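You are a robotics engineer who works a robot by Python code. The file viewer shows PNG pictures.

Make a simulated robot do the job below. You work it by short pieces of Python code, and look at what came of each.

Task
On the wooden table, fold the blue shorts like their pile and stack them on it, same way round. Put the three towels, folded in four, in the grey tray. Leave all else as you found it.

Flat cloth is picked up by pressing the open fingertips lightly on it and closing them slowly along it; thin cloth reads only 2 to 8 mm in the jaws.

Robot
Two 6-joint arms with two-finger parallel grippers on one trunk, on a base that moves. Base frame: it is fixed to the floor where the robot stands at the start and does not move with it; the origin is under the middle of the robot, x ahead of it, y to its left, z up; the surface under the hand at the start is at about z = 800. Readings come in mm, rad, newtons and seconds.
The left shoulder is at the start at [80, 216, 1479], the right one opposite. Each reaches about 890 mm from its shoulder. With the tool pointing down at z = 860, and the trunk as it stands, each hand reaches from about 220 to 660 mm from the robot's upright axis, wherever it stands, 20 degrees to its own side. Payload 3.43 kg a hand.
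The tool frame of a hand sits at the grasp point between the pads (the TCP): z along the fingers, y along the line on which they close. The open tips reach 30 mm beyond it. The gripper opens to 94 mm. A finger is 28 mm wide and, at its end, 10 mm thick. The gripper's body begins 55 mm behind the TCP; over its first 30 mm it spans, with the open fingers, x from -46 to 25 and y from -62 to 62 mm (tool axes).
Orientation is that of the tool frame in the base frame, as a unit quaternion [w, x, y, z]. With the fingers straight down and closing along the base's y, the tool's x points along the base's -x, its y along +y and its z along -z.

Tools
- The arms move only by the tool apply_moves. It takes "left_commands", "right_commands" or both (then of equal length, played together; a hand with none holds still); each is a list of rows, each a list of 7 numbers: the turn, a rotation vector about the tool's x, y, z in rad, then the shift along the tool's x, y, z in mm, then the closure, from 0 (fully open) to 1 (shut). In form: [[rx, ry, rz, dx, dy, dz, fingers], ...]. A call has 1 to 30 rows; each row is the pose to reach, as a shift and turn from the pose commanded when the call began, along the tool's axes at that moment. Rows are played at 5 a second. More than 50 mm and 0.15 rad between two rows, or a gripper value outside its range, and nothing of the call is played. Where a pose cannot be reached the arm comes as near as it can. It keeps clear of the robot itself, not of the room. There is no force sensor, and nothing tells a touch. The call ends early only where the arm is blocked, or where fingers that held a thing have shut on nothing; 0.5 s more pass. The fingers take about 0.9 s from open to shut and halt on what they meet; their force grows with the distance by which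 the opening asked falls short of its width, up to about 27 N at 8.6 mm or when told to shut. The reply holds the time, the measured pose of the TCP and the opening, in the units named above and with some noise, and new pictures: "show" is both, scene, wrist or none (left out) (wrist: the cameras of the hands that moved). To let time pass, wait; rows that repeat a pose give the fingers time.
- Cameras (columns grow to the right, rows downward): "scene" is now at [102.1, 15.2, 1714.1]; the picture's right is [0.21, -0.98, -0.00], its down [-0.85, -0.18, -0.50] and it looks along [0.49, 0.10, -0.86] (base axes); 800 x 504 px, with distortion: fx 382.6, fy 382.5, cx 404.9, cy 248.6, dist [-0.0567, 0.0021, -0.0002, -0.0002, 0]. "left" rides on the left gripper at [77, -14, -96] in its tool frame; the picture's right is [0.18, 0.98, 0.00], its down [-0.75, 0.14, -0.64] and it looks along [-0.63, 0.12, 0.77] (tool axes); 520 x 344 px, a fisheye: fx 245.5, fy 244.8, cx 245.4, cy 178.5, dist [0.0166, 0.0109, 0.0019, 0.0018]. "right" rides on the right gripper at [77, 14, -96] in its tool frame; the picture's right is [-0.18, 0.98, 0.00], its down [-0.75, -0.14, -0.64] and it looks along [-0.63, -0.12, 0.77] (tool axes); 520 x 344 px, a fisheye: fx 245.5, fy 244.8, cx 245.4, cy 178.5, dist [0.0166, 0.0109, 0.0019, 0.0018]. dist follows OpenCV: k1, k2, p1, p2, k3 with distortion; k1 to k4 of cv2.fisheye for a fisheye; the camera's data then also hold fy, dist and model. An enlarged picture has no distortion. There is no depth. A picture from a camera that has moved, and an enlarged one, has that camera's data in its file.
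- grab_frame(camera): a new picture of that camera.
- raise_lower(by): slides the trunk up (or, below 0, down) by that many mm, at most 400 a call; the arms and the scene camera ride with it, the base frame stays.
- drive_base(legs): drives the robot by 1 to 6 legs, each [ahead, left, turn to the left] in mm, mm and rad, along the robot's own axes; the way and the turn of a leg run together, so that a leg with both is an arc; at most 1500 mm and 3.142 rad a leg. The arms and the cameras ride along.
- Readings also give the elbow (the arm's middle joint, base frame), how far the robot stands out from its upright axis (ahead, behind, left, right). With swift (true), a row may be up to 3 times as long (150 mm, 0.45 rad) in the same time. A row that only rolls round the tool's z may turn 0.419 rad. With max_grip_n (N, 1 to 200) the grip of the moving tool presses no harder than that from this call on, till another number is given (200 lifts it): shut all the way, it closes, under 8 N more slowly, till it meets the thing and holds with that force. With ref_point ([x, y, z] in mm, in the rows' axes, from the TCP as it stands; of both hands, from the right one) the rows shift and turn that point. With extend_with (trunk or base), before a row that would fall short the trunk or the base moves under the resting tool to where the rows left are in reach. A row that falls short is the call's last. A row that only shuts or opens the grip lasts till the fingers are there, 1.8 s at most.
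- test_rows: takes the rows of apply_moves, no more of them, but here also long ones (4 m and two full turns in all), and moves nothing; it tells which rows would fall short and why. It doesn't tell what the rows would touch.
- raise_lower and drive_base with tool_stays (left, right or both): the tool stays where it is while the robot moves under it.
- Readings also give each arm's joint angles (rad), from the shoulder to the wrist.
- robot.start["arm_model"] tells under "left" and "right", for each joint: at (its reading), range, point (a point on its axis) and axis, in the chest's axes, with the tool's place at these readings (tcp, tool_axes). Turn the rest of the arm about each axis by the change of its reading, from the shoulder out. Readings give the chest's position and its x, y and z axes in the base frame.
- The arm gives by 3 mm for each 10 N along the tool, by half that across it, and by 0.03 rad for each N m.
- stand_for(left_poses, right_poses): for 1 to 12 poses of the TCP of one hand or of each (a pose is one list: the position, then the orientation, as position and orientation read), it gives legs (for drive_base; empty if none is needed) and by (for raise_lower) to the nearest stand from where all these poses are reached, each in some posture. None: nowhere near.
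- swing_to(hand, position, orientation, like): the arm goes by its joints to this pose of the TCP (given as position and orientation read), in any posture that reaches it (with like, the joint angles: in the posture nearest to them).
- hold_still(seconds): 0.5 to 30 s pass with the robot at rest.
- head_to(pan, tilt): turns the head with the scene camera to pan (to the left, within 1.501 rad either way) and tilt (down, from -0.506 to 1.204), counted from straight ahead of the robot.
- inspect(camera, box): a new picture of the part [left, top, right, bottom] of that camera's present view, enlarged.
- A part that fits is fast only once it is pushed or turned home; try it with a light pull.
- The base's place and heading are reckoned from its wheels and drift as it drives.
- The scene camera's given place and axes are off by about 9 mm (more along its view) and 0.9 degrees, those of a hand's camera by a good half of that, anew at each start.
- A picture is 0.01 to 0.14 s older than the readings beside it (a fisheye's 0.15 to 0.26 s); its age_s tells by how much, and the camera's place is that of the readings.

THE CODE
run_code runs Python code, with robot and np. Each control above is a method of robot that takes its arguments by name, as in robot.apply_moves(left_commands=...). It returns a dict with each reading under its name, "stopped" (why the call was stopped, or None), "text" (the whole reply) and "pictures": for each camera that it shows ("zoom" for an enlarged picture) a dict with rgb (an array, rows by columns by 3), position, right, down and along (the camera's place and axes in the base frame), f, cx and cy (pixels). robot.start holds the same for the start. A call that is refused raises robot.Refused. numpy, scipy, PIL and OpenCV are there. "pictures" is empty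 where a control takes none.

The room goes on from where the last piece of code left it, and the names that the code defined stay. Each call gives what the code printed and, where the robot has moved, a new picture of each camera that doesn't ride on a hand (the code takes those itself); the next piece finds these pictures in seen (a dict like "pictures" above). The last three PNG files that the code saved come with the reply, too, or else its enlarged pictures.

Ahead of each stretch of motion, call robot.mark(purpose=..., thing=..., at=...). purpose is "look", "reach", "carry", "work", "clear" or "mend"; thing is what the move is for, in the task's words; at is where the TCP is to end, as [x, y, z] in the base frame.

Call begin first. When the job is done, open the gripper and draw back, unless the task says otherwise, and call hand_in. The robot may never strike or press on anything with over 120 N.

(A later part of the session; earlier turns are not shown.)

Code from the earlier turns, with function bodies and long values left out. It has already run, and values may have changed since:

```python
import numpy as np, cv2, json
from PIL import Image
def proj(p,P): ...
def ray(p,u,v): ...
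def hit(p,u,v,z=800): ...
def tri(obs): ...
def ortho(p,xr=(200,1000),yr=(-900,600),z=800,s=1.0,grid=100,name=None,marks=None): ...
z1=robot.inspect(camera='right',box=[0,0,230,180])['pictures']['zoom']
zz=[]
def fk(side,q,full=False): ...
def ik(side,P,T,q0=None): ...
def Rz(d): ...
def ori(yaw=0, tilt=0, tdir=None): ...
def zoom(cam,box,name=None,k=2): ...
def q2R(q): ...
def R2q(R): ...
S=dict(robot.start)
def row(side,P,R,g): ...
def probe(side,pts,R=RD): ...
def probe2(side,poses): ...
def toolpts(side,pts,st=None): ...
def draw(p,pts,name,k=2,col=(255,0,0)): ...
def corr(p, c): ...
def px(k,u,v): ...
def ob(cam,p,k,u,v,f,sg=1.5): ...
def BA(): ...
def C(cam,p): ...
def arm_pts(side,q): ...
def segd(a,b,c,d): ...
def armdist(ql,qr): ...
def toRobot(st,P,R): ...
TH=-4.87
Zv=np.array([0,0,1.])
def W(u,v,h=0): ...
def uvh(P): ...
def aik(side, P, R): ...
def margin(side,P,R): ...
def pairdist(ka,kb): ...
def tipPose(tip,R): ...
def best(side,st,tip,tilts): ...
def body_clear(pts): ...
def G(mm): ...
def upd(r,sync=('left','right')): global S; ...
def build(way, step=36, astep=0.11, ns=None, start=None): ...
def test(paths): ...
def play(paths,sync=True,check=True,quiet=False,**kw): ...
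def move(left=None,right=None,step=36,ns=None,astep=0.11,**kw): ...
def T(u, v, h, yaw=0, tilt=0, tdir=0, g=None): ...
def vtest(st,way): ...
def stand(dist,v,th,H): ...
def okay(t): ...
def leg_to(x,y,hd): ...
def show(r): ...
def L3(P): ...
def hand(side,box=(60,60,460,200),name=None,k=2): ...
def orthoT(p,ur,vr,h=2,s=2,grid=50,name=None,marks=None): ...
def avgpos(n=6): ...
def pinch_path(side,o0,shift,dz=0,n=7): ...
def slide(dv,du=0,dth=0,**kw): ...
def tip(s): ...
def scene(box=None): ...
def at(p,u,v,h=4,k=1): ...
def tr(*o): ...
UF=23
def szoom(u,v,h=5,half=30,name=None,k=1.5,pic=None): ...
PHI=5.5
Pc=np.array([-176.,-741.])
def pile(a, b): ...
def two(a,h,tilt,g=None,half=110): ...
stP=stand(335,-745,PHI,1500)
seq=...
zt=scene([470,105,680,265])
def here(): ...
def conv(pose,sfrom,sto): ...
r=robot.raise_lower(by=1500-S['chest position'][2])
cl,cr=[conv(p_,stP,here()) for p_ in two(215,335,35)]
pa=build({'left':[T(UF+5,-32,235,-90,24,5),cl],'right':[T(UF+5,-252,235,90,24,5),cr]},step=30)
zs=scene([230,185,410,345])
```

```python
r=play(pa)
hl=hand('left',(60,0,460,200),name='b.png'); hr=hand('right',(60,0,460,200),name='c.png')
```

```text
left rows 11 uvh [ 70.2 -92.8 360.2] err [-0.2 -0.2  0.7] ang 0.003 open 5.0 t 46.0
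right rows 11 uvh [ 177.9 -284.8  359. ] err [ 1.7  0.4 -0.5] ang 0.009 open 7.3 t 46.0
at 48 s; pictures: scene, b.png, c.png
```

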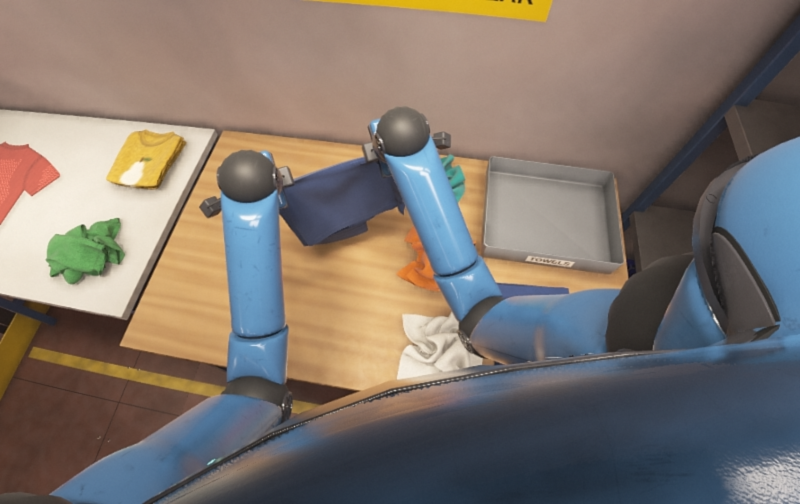

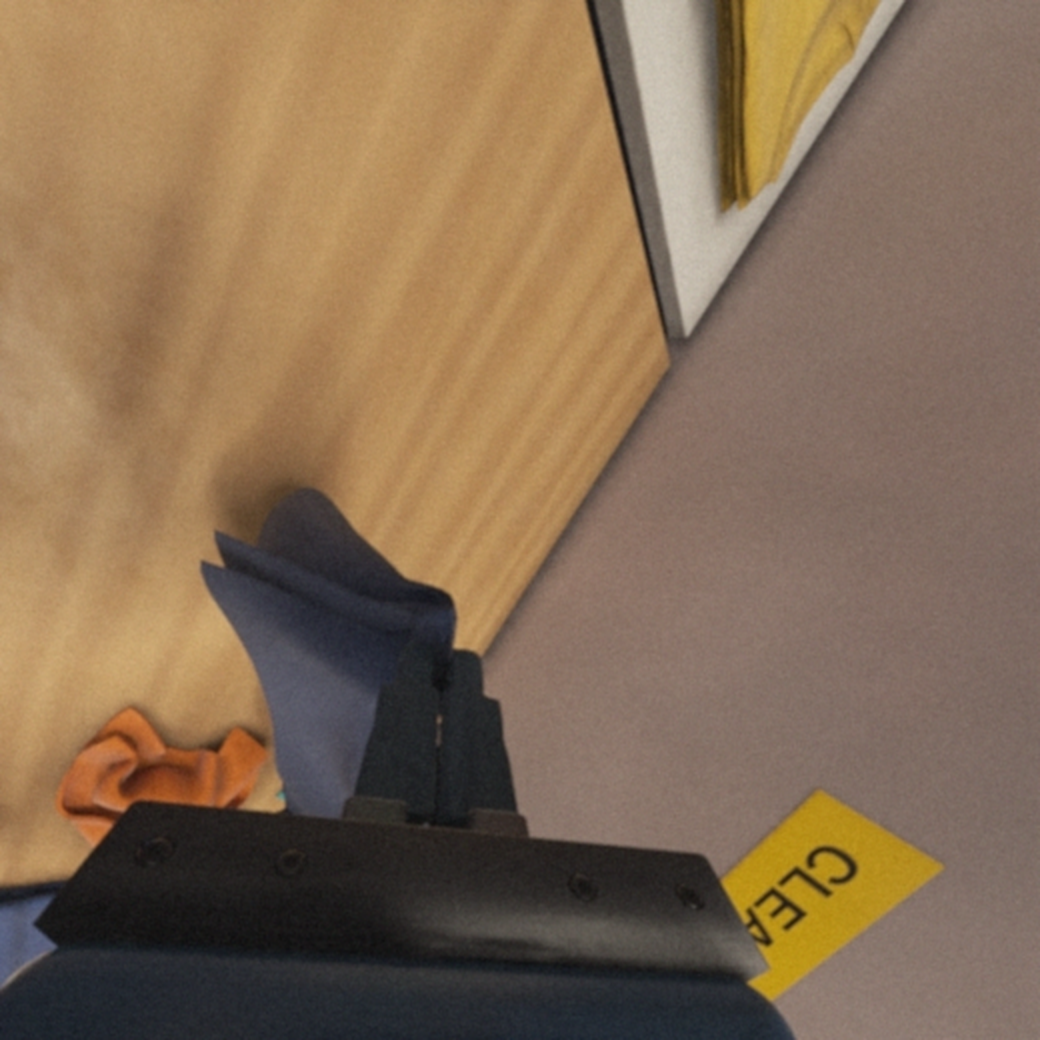

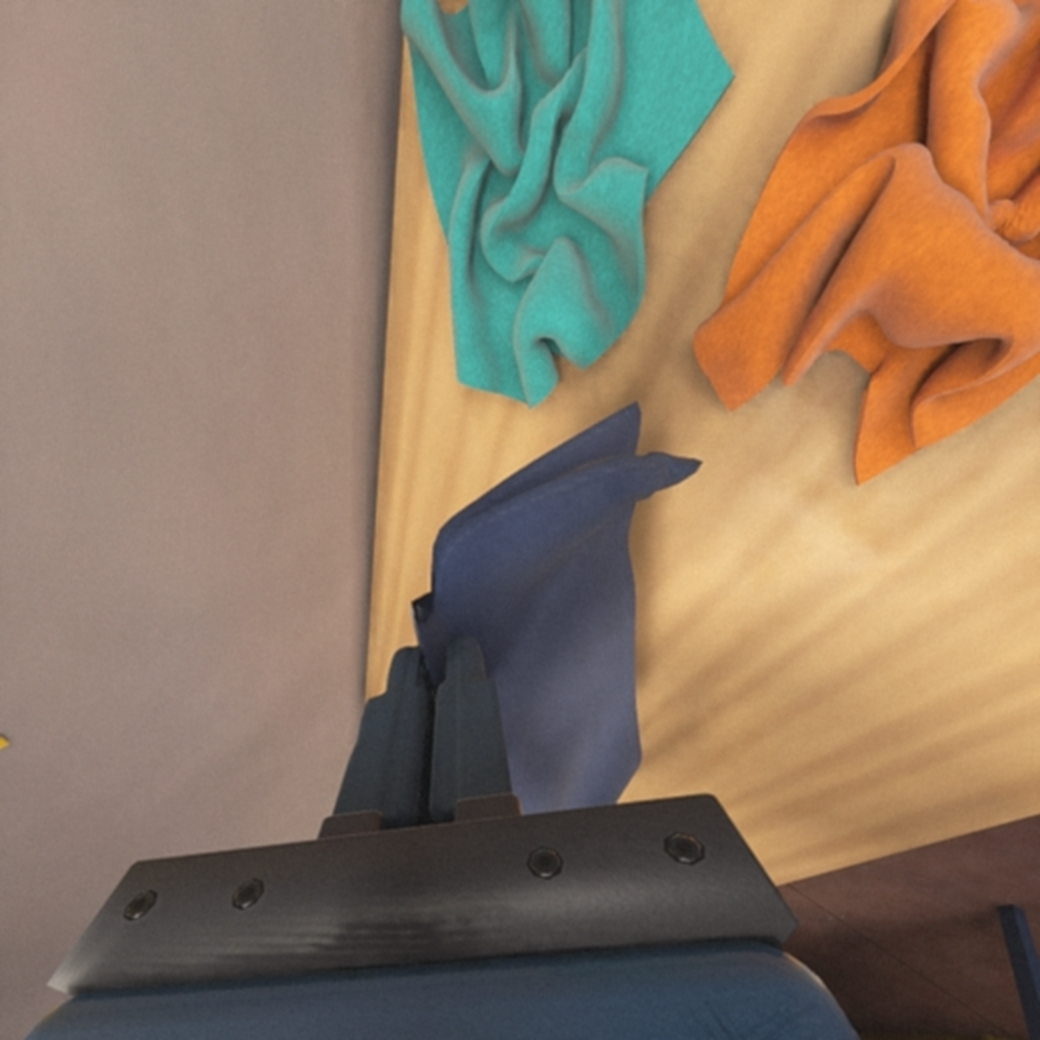

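```python
ps=scene()
print(tr((hl,2,305,488),(ps,1,303,245)))
hr2=hand('right',(0,0,520,4))
ims=[orthoT(p_,(-1200,200),(-1500,-100),h=-798,s=0.5,grid=200) for p_ in (C('right',z1),C('right',zz[1]))]
Image.fromarray(np.hstack(ims)).save('a.png')
Image.fromarray(hand('left',(0,0,520,4))['rgb']).resize((1040,1040)).save('b.png')
```

```text
(array([132.6, -53.7,   8.6]), array([11.6, 11.6]))
at 50 s; pictures: a.png, b.png
```

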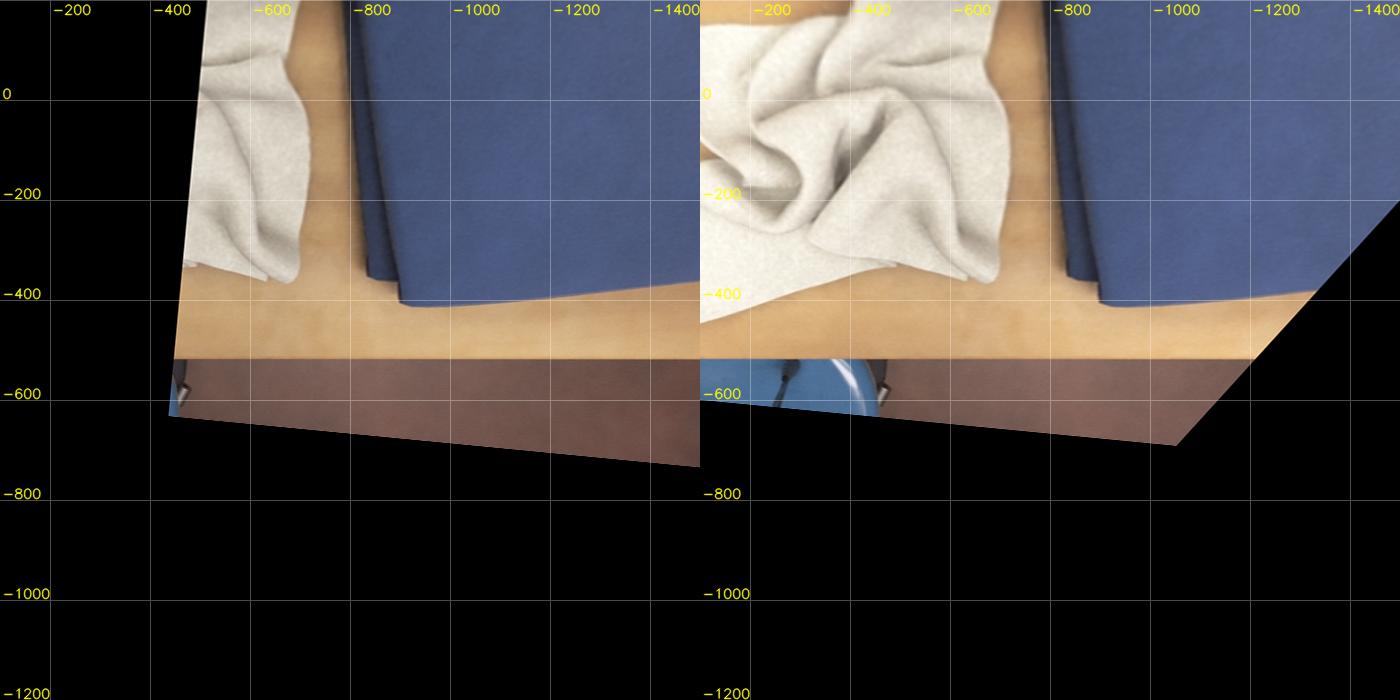

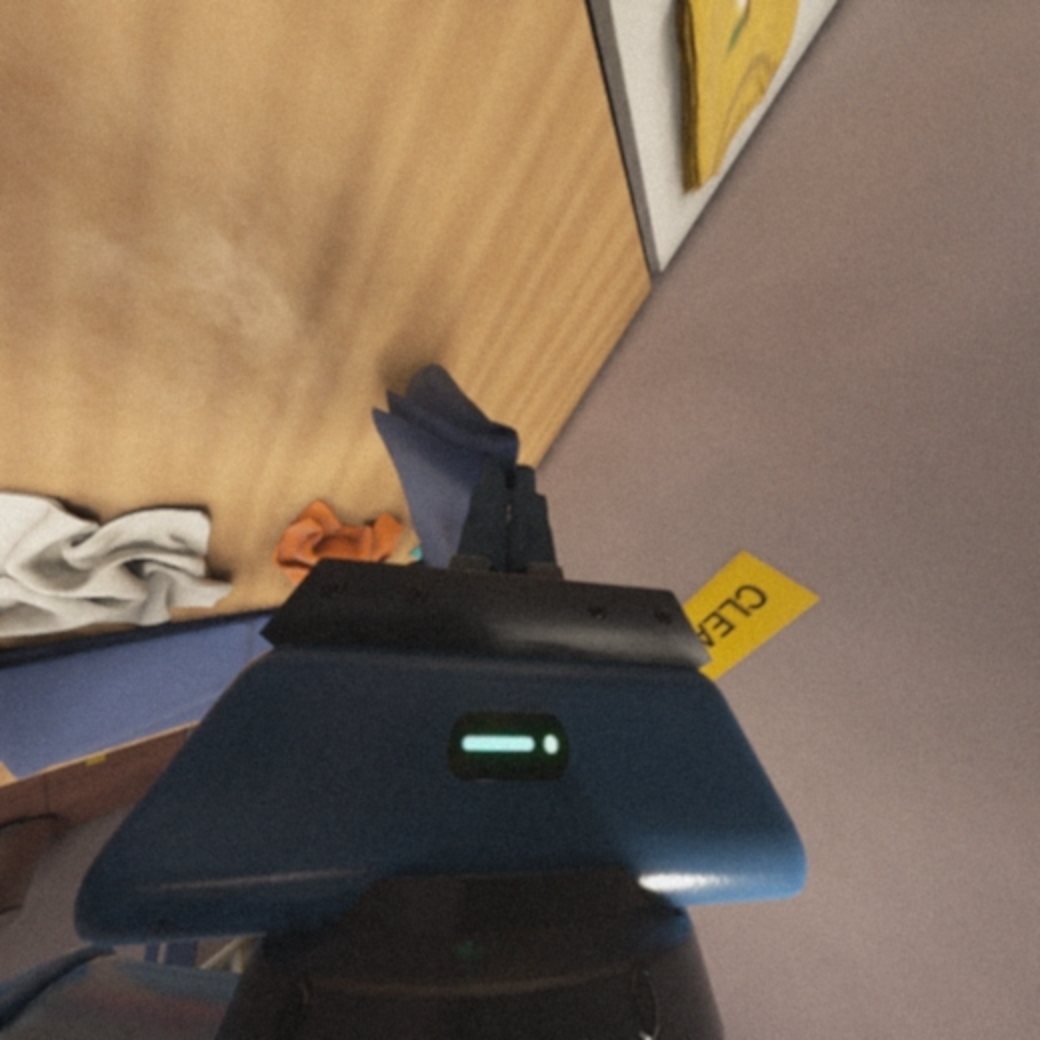

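```python
def hitplane(p,u,v,P0,n):
    d=ray(p,u,v); t=((P0-p['position'])@n)/(d@n); return p['position']+t*d
tl=W(*tip('left')); tr_=W(*tip('right')); e=(tr_-tl)/np.linalg.norm(tr_-tl); n=np.cross(Zv,e)
for off in (-10,0,10,20):
    print(off,np.round(uvh(hitplane(ps,303,245,tl+n*off,n))),np.round(uvh(hitplane(ps,367,230,tl+n*off,n))))
print(np.round(uvh(hitplane(hl,*px(2,305,488),tl-e*25,e))),np.round(uvh(hitplane(hl,*px(2,305,488),tl-e*10,e))),tip('left'))
zs=scene([260,140,430,260]); Image.fromarray(zs['rgb']).resize((1400,int(1400*zs['rgb'].shape[0]/800)),Image.LANCZOS).save('a.png')
```

```text
-10 [ 77. -89. 102.] [ 156. -232.   77.]
0 [ 84. -83.  85.] [ 166. -228.   60.]
10 [ 92. -76.  68.] [ 175. -225.   43.]
20 [100. -70.  52.] [ 185. -221.   25.]
[ 83. -56. 169.] [113. -56.  92.] [ 85.32860929 -84.56561681 335.61017323]
at 50 s; pictures: a.png
```

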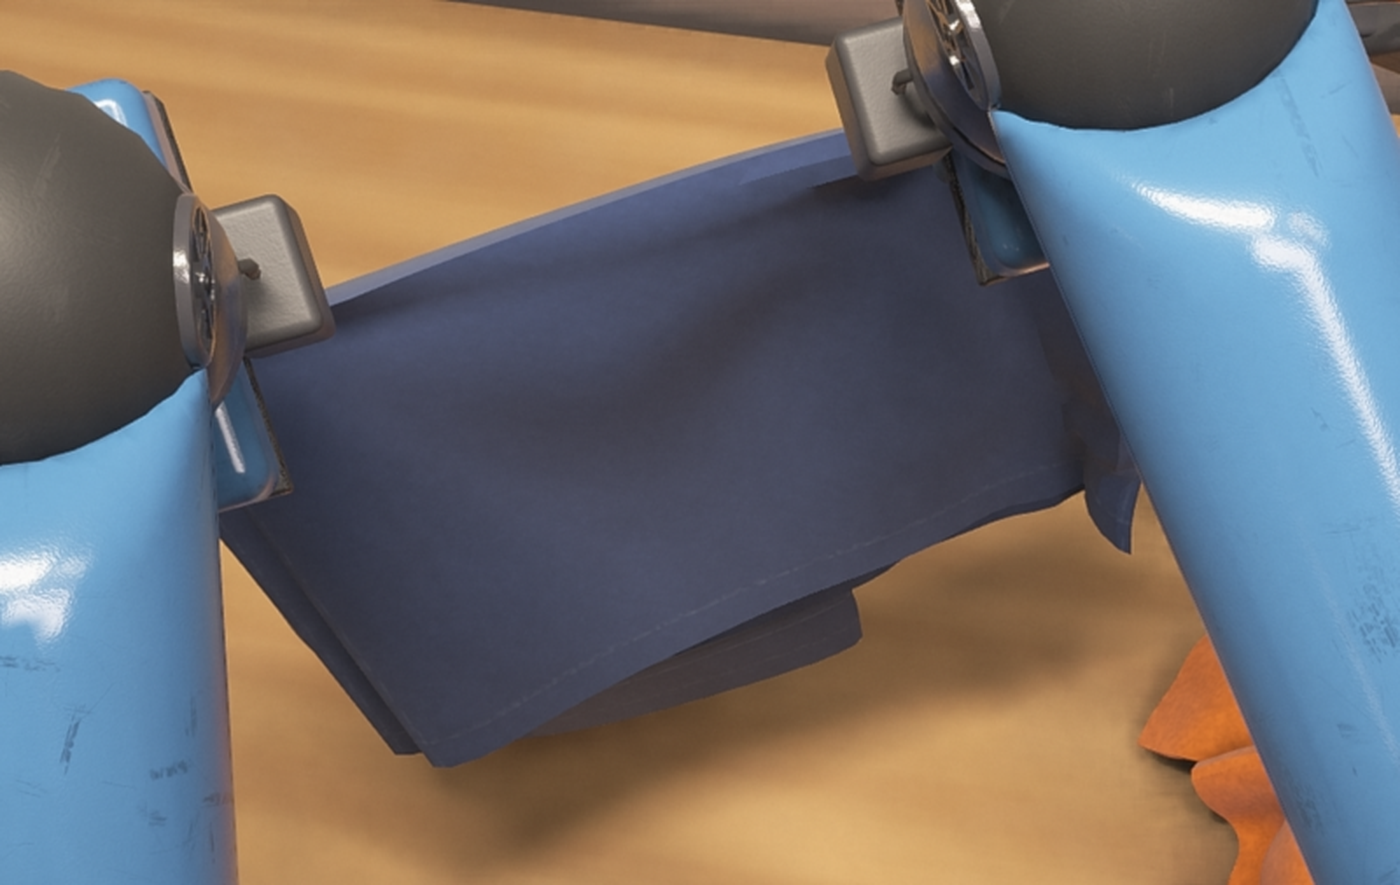

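```python
robot.mark(purpose='carry',thing='blue shorts',at=L3(two(20,48,52)[0][0]))
def goto(st,**kw):
    r=robot.drive_base(legs=[leg_to(*st[:3])],**kw); upd(r)
    print(r['stopped'],'base',np.round(uvh(np.r_[S['robot x, y, heading'][:2],0])[:2]),round(np.degrees(S['robot x, y, heading'][2])-TH,1),'H',S['chest position'][2],'t',S['clock'])
    for s in ('left','right'): print(s,'tip',np.round(tip(s),1),S[s+'_opening'])
    return r
r=goto(stP)
ps=scene(); orthoT(ps,(-300,500),(-1000,-200),h=28,s=1.3,name='a.png')
hl=hand('left',(0,0,520,4),name='b.png'); hr=hand('right',(0,0,520,4),name='c.png')
```

```text
None base [-562. -747.] 6.1 H 1499.8 t 53.1
left tip [  24.6 -606.3  334.6] 5.0
right tip [  49.8 -825.4  333.7] 7.3
at 56 s; pictures: scene, a.png, b.png, c.png
```

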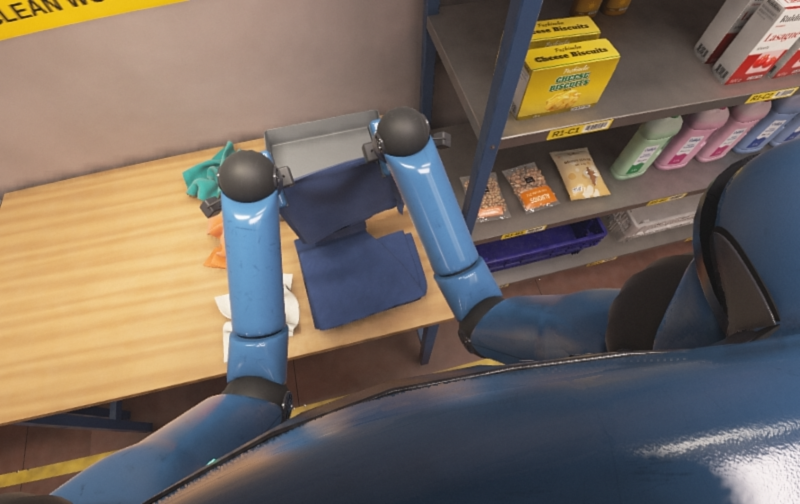

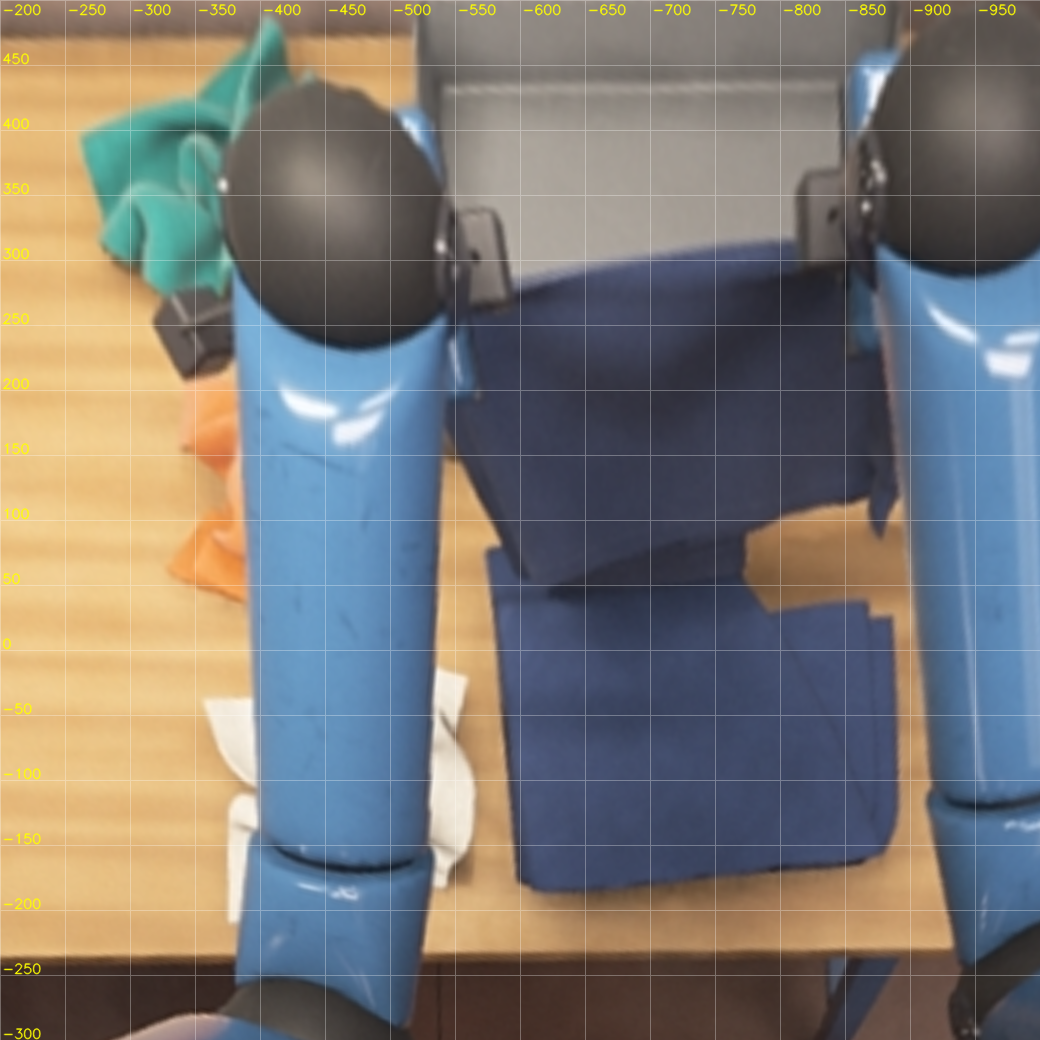

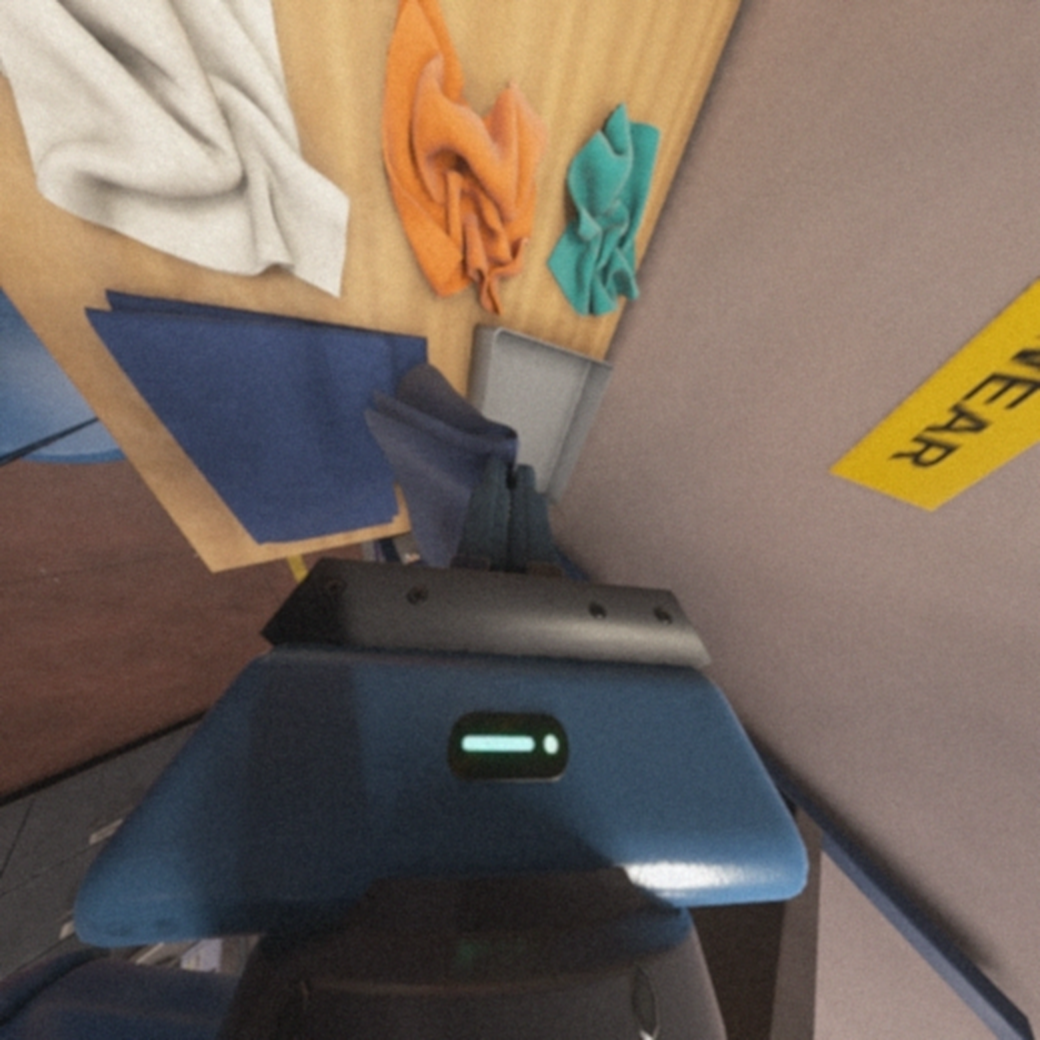

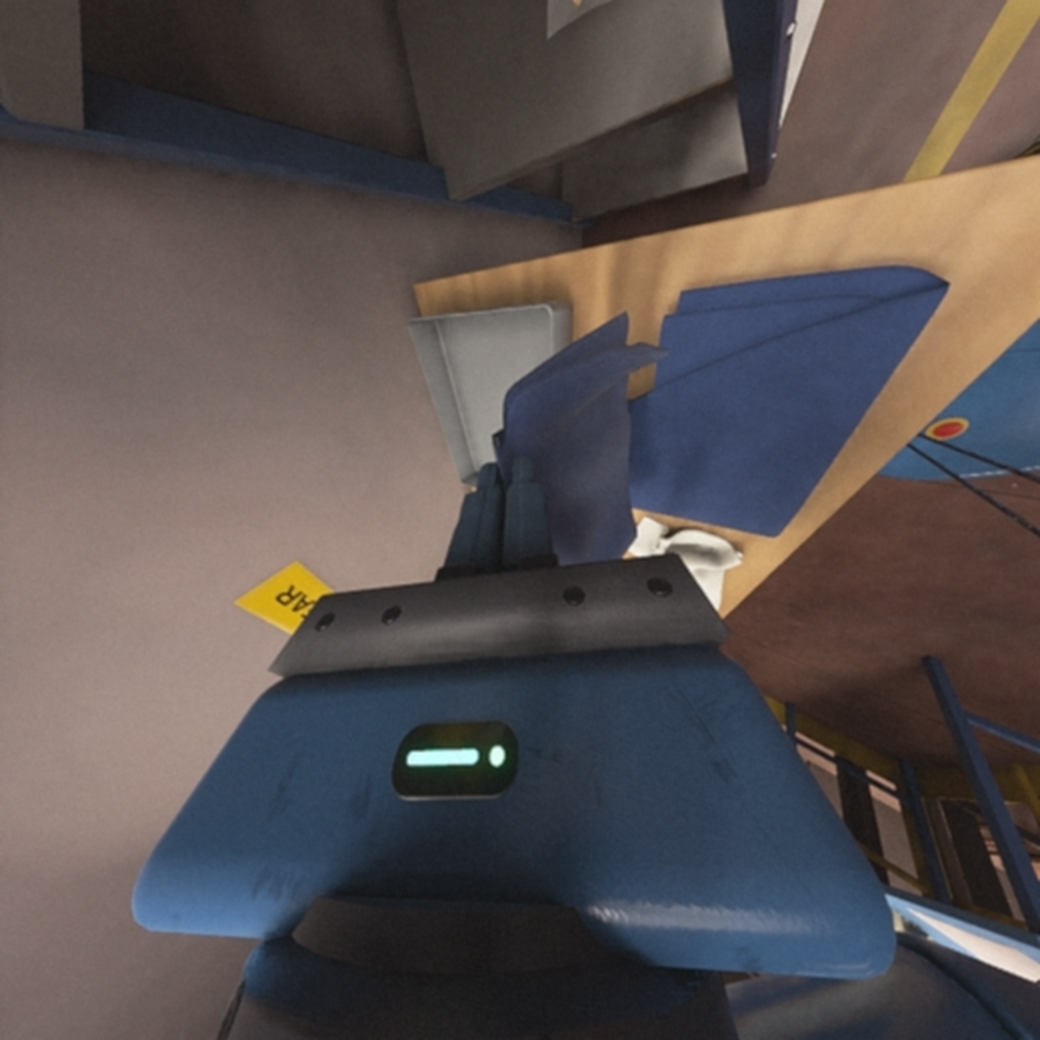

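```python
Pc=np.array([-175.,-738.])
seq=[two(296,308,35),two(290,272,35),two(250,224,37),two(185,196,39)]
robot.mark(purpose='carry',thing='blue shorts',at=L3(two(22,50,52)[0][0]))
r=move(left=[s[0] for s in seq],right=[s[1] for s in seq],step=24)
zs=scene([260,170,460,340]); Image.fromarray(zs['rgb']).resize((1400,int(1400*zs['rgb'].shape[0]/800)),Image.LANCZOS).save('a.png')
hl=hand('left',(40,0,360,180),name='b.png'); hr=hand('right',(160,0,480,180),name='c.png')
```

```text
left rows 12 uvh [ -22.5 -614.5  221.7] err [-2.5 -1.7  2.4] ang 0.003 open 5.0 t 59.8
right rows 12 uvh [  -1.6 -832.9  220.5] err [-2.6 -1.2  1.2] ang 0.004 open 7.3 t 59.8
at 60 s; pictures: scene, a.png, b.png, c.png
```

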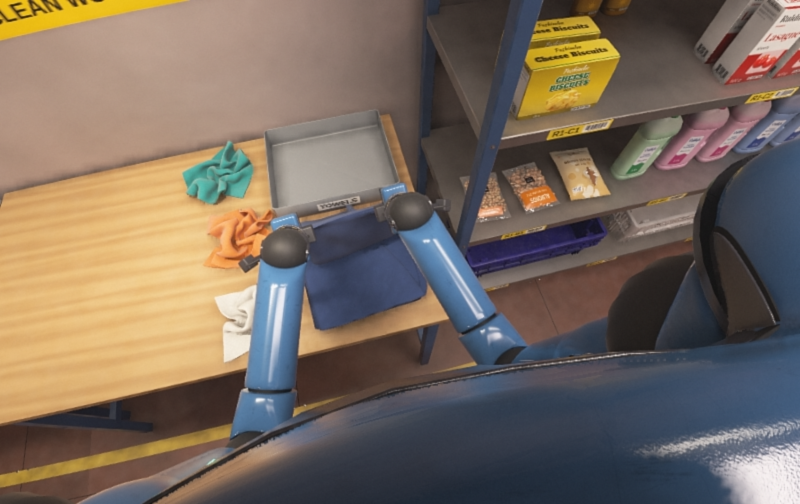

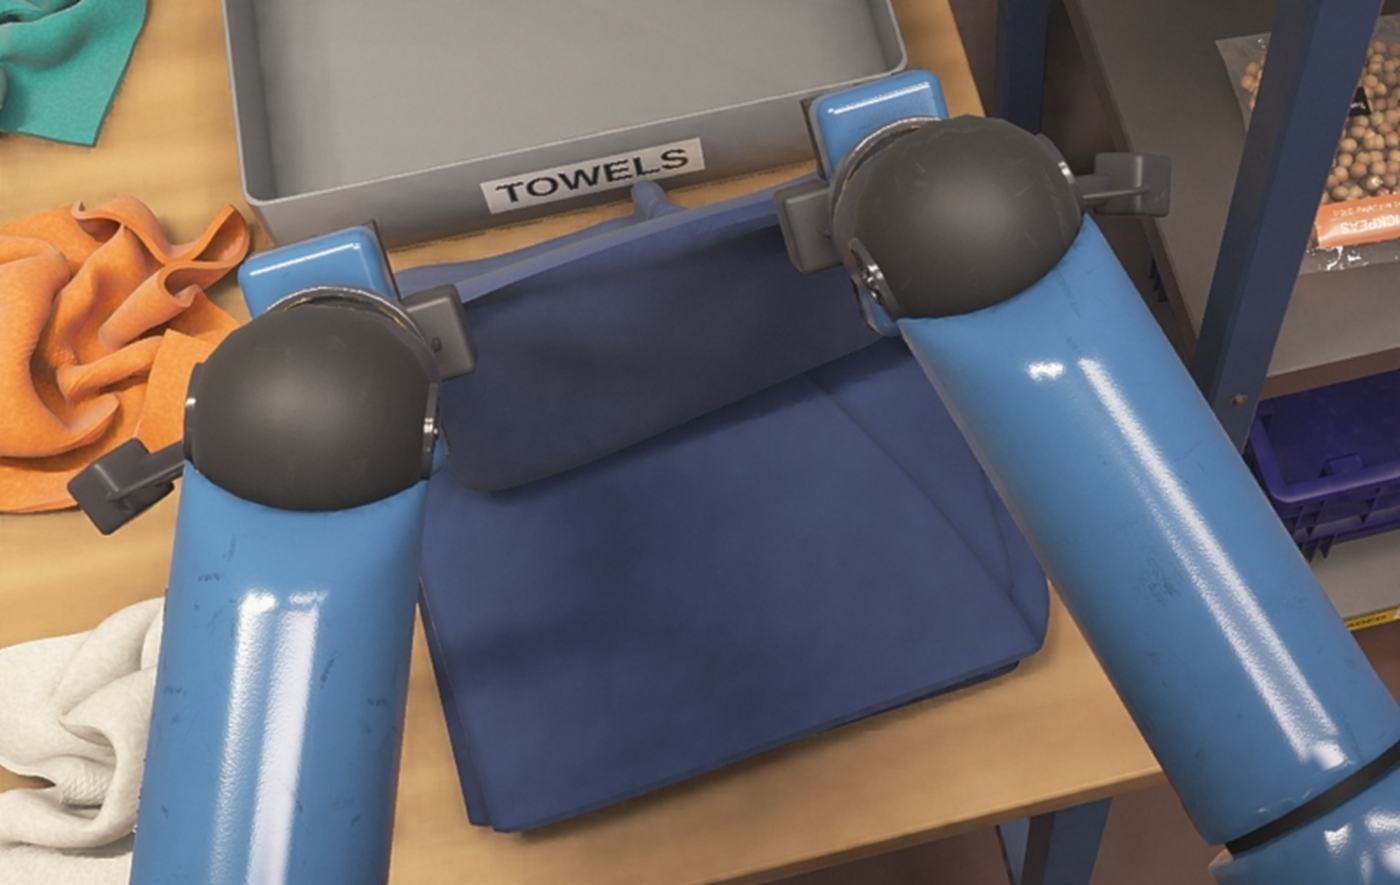

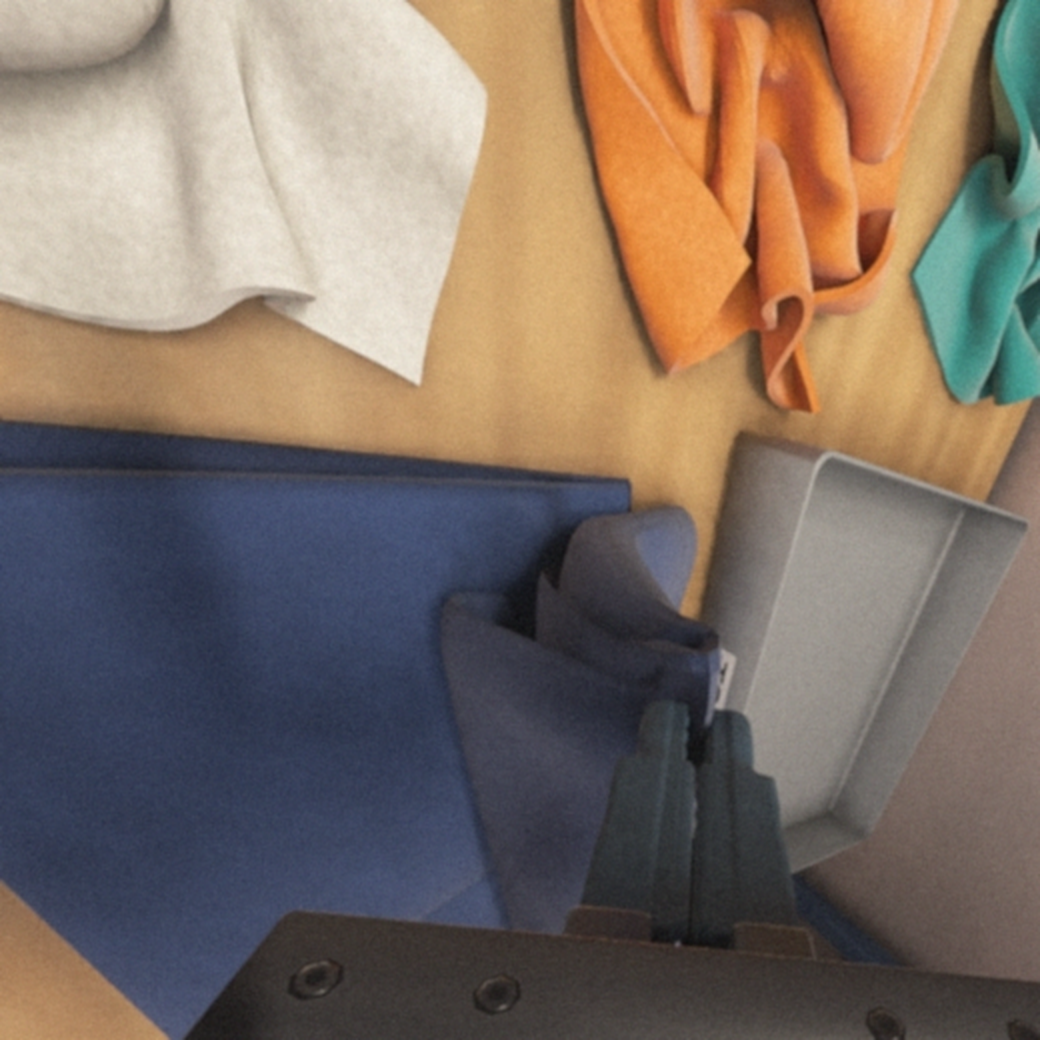

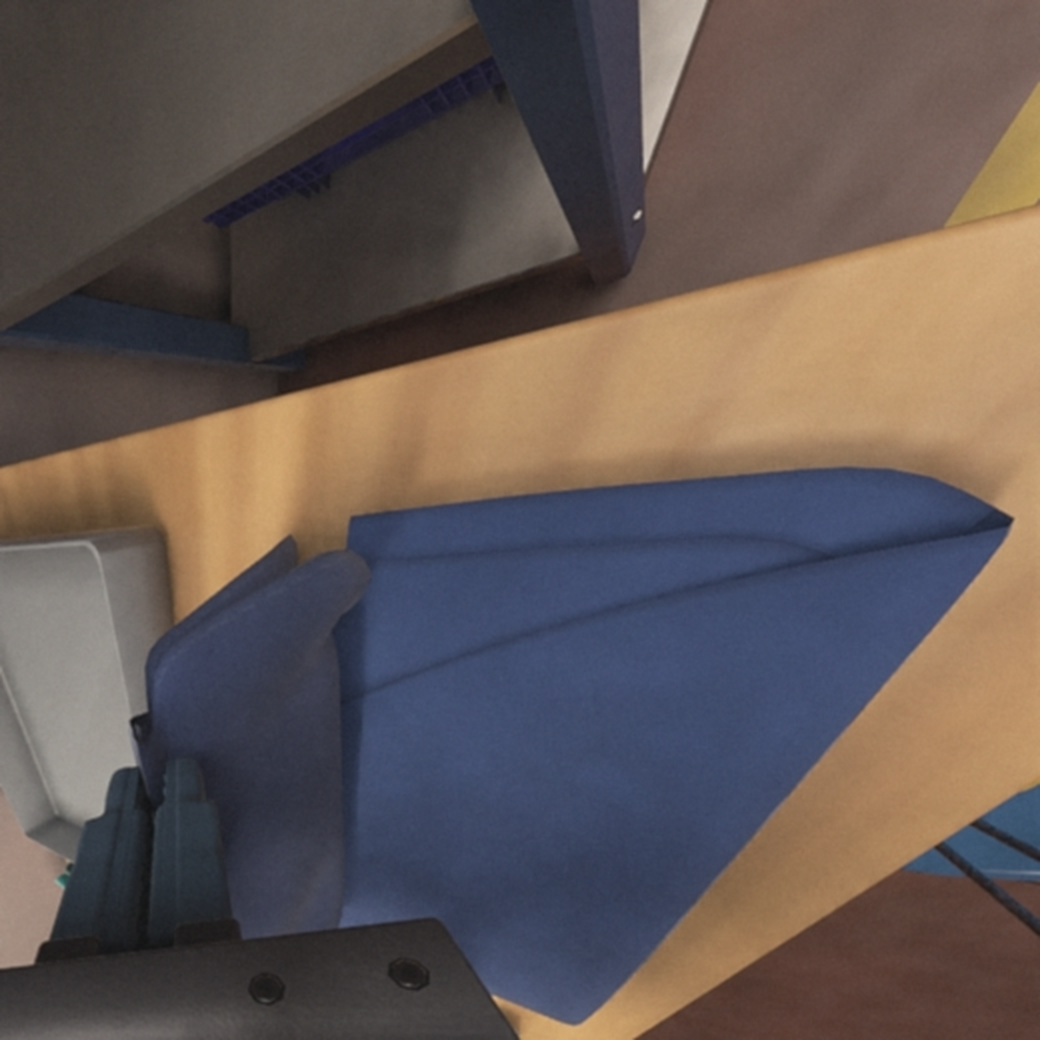

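```python
Pc=np.array([-175.,-735.])
seq=[two(120,137,42),two(62,84,48),two(24,54,52)]
r=move(left=[s[0] for s in seq],right=[s[1] for s in seq],step=22)
zs=scene([260,170,460,340]); orthoT(zs,(-260,200),(-960,-500),h=36,s=2.2,name='a.png',marks=[(-186,-600),(-162,-878),(78,-573),(92,-762),(35,-866)])
hl=hand('left',(40,0,460,220),name='b.png'); hr=hand('right',(60,0,480,220),name='c.png')
```

```text
left rows 11 uvh [-184.5 -624.4   70.9] err [ 0.8  1.  -1.6] ang 0.005 open 5.0 t 63.2
right rows 11 uvh [-163.1 -843.7   72. ] err [ 1.1  0.7 -0.5] ang 0.005 open 7.1 t 63.2
at 66 s; pictures: scene, a.png, b.png, c.png
```

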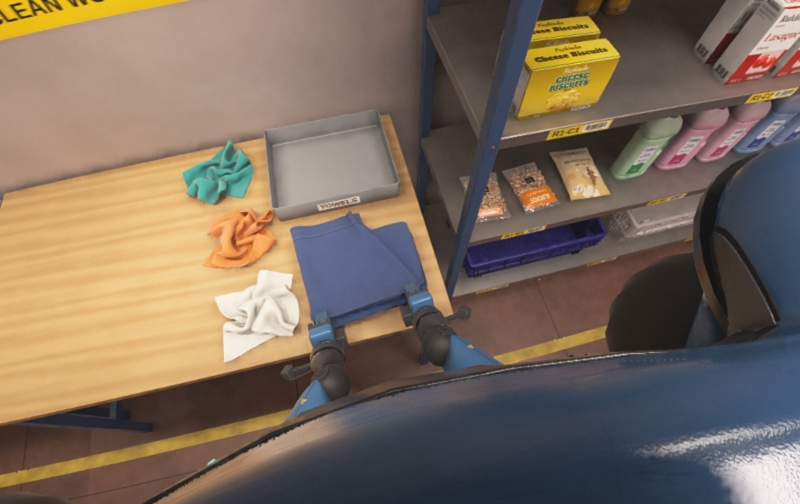

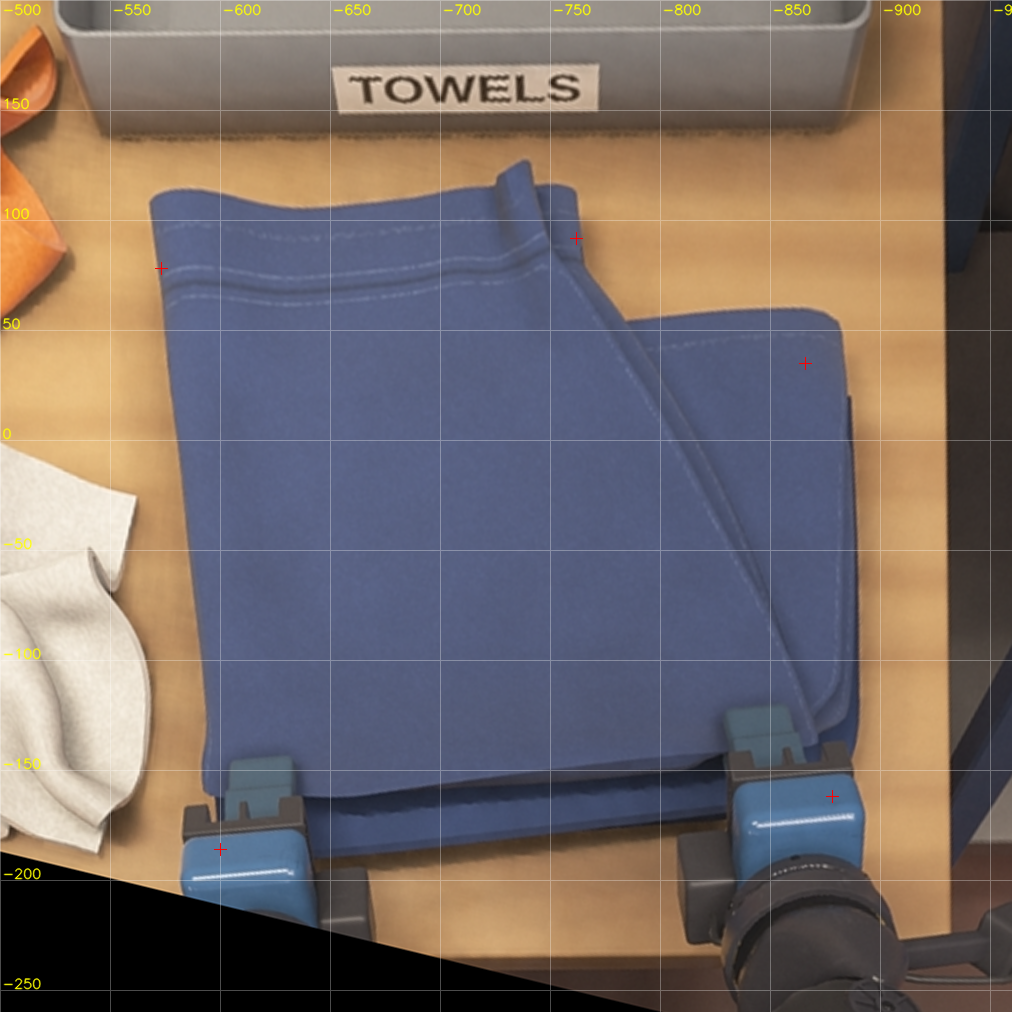

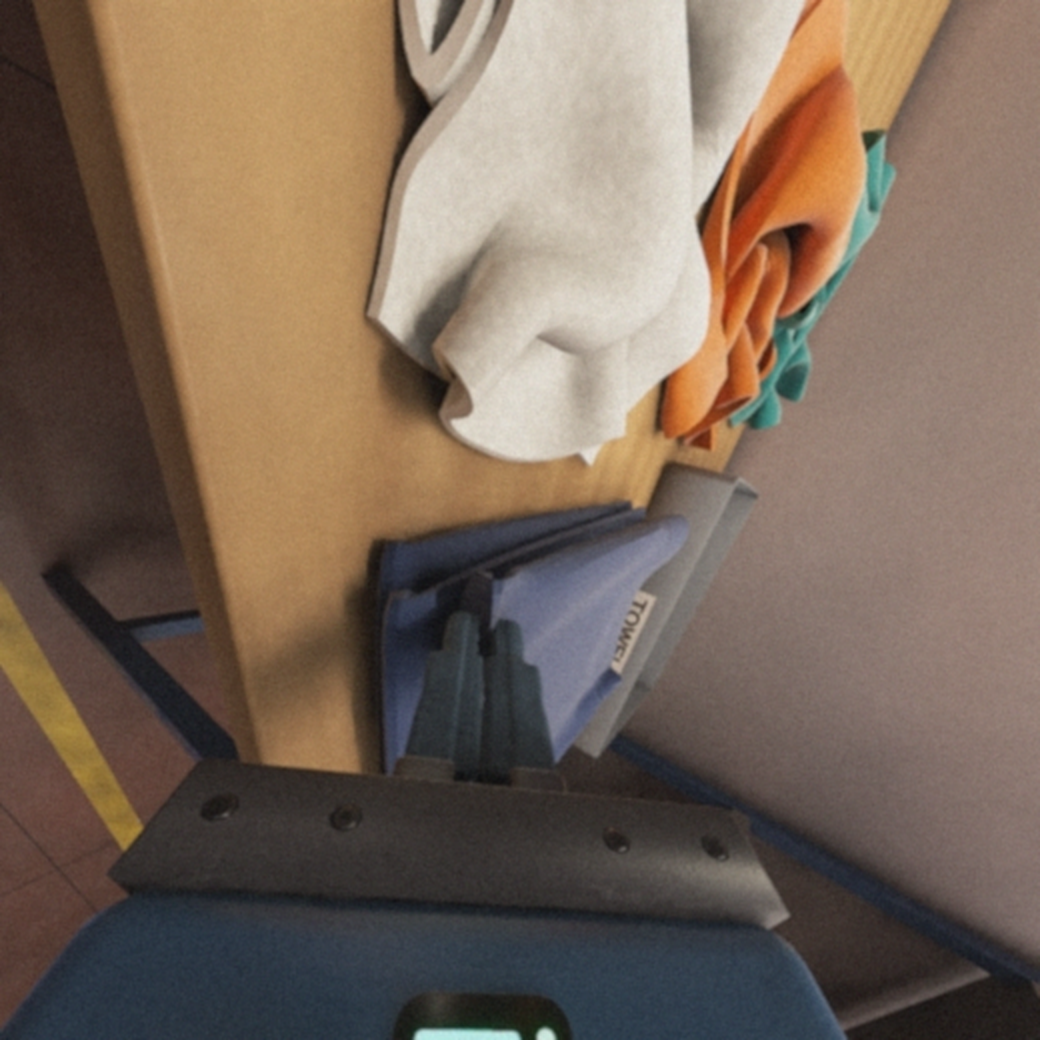

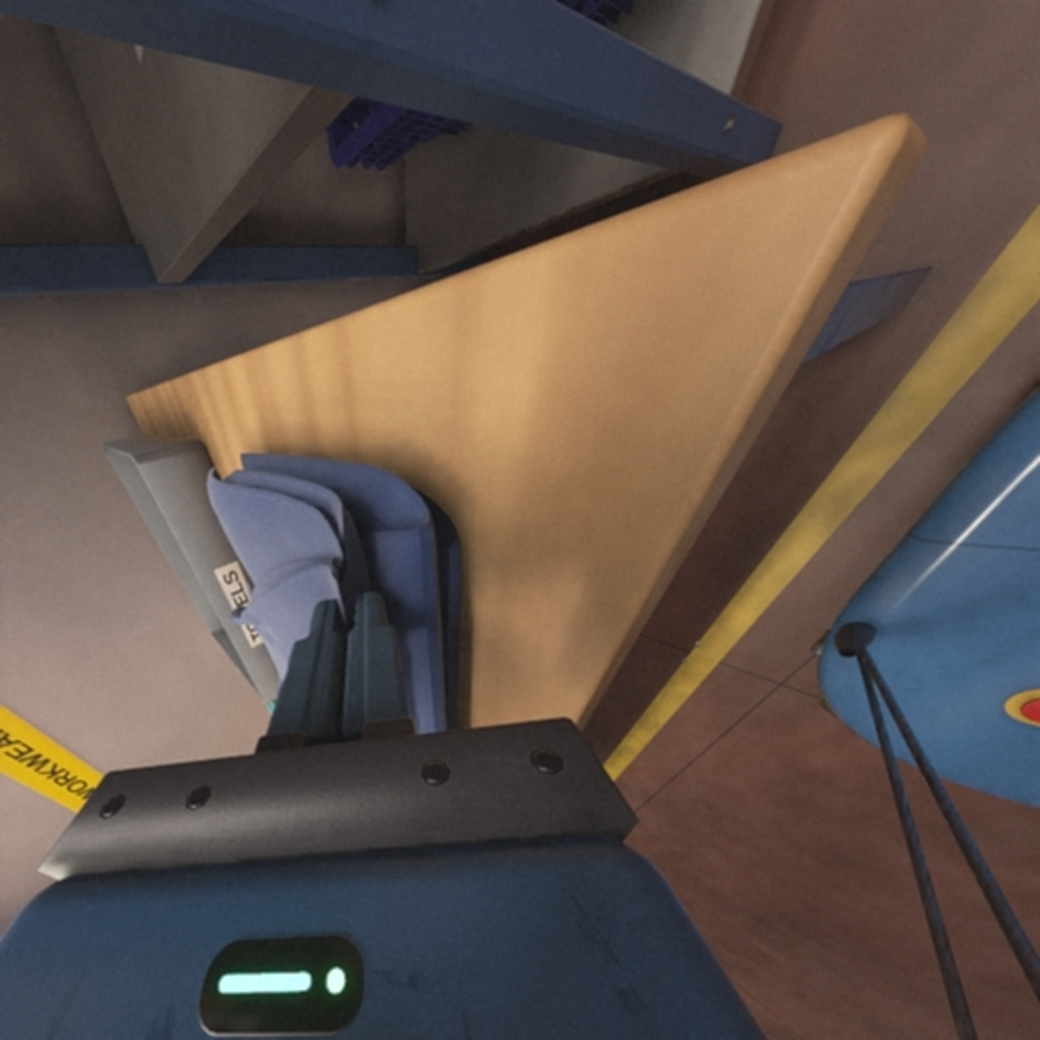

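```python
Pc=np.array([-175.,-736.])
seq=[two(6,50,52)]
r=move(left=[s[0] for s in seq],right=[s[1] for s in seq],step=10)
robot.mark(purpose='clear',thing='blue shorts',at=L3(two(-40,110,40)[0][0]))
seq=[two(4,52,52,G(30)),two(-32,62,50,G(34)),two(-40,115,40,G(50))]
r=move(left=[s[0] for s in seq],right=[s[1] for s in seq],step=22,ns=[3,0,0])
zs=scene([270,195,450,345]); orthoT(zs,(-260,200),(-960,-500),h=36,s=2.2,name='a.png',marks=[(-186,-600),(-162,-878),(78,-573),(92,-762),(35,-866)])
hl=hand('left',(100,0,460,220),name='b.png'); hr=hand('right',(60,0,420,220),name='c.png')
```

```text
left rows 2 uvh [-202.9 -627.7   68.5] err [0.2 0.5 0. ] ang 0.006 open 5.0 t 70.2
right rows 2 uvh [-181.6 -847.6   68.3] err [ 0.4 -0.4 -0.2] ang 0.007 open 7.1 t 70.2
left rows 8 uvh [-244.7 -632.3  138.3] err [-0.2 -0.1  0.3] ang 0.008 open 49.8 t 73.6
right rows 8 uvh [-223.1 -851.1  136.7] err [ 0.4  0.  -1.3] ang 0.007 open 50.0 t 73.6
at 74 s; pictures: scene, a.png, b.png, c.png
```

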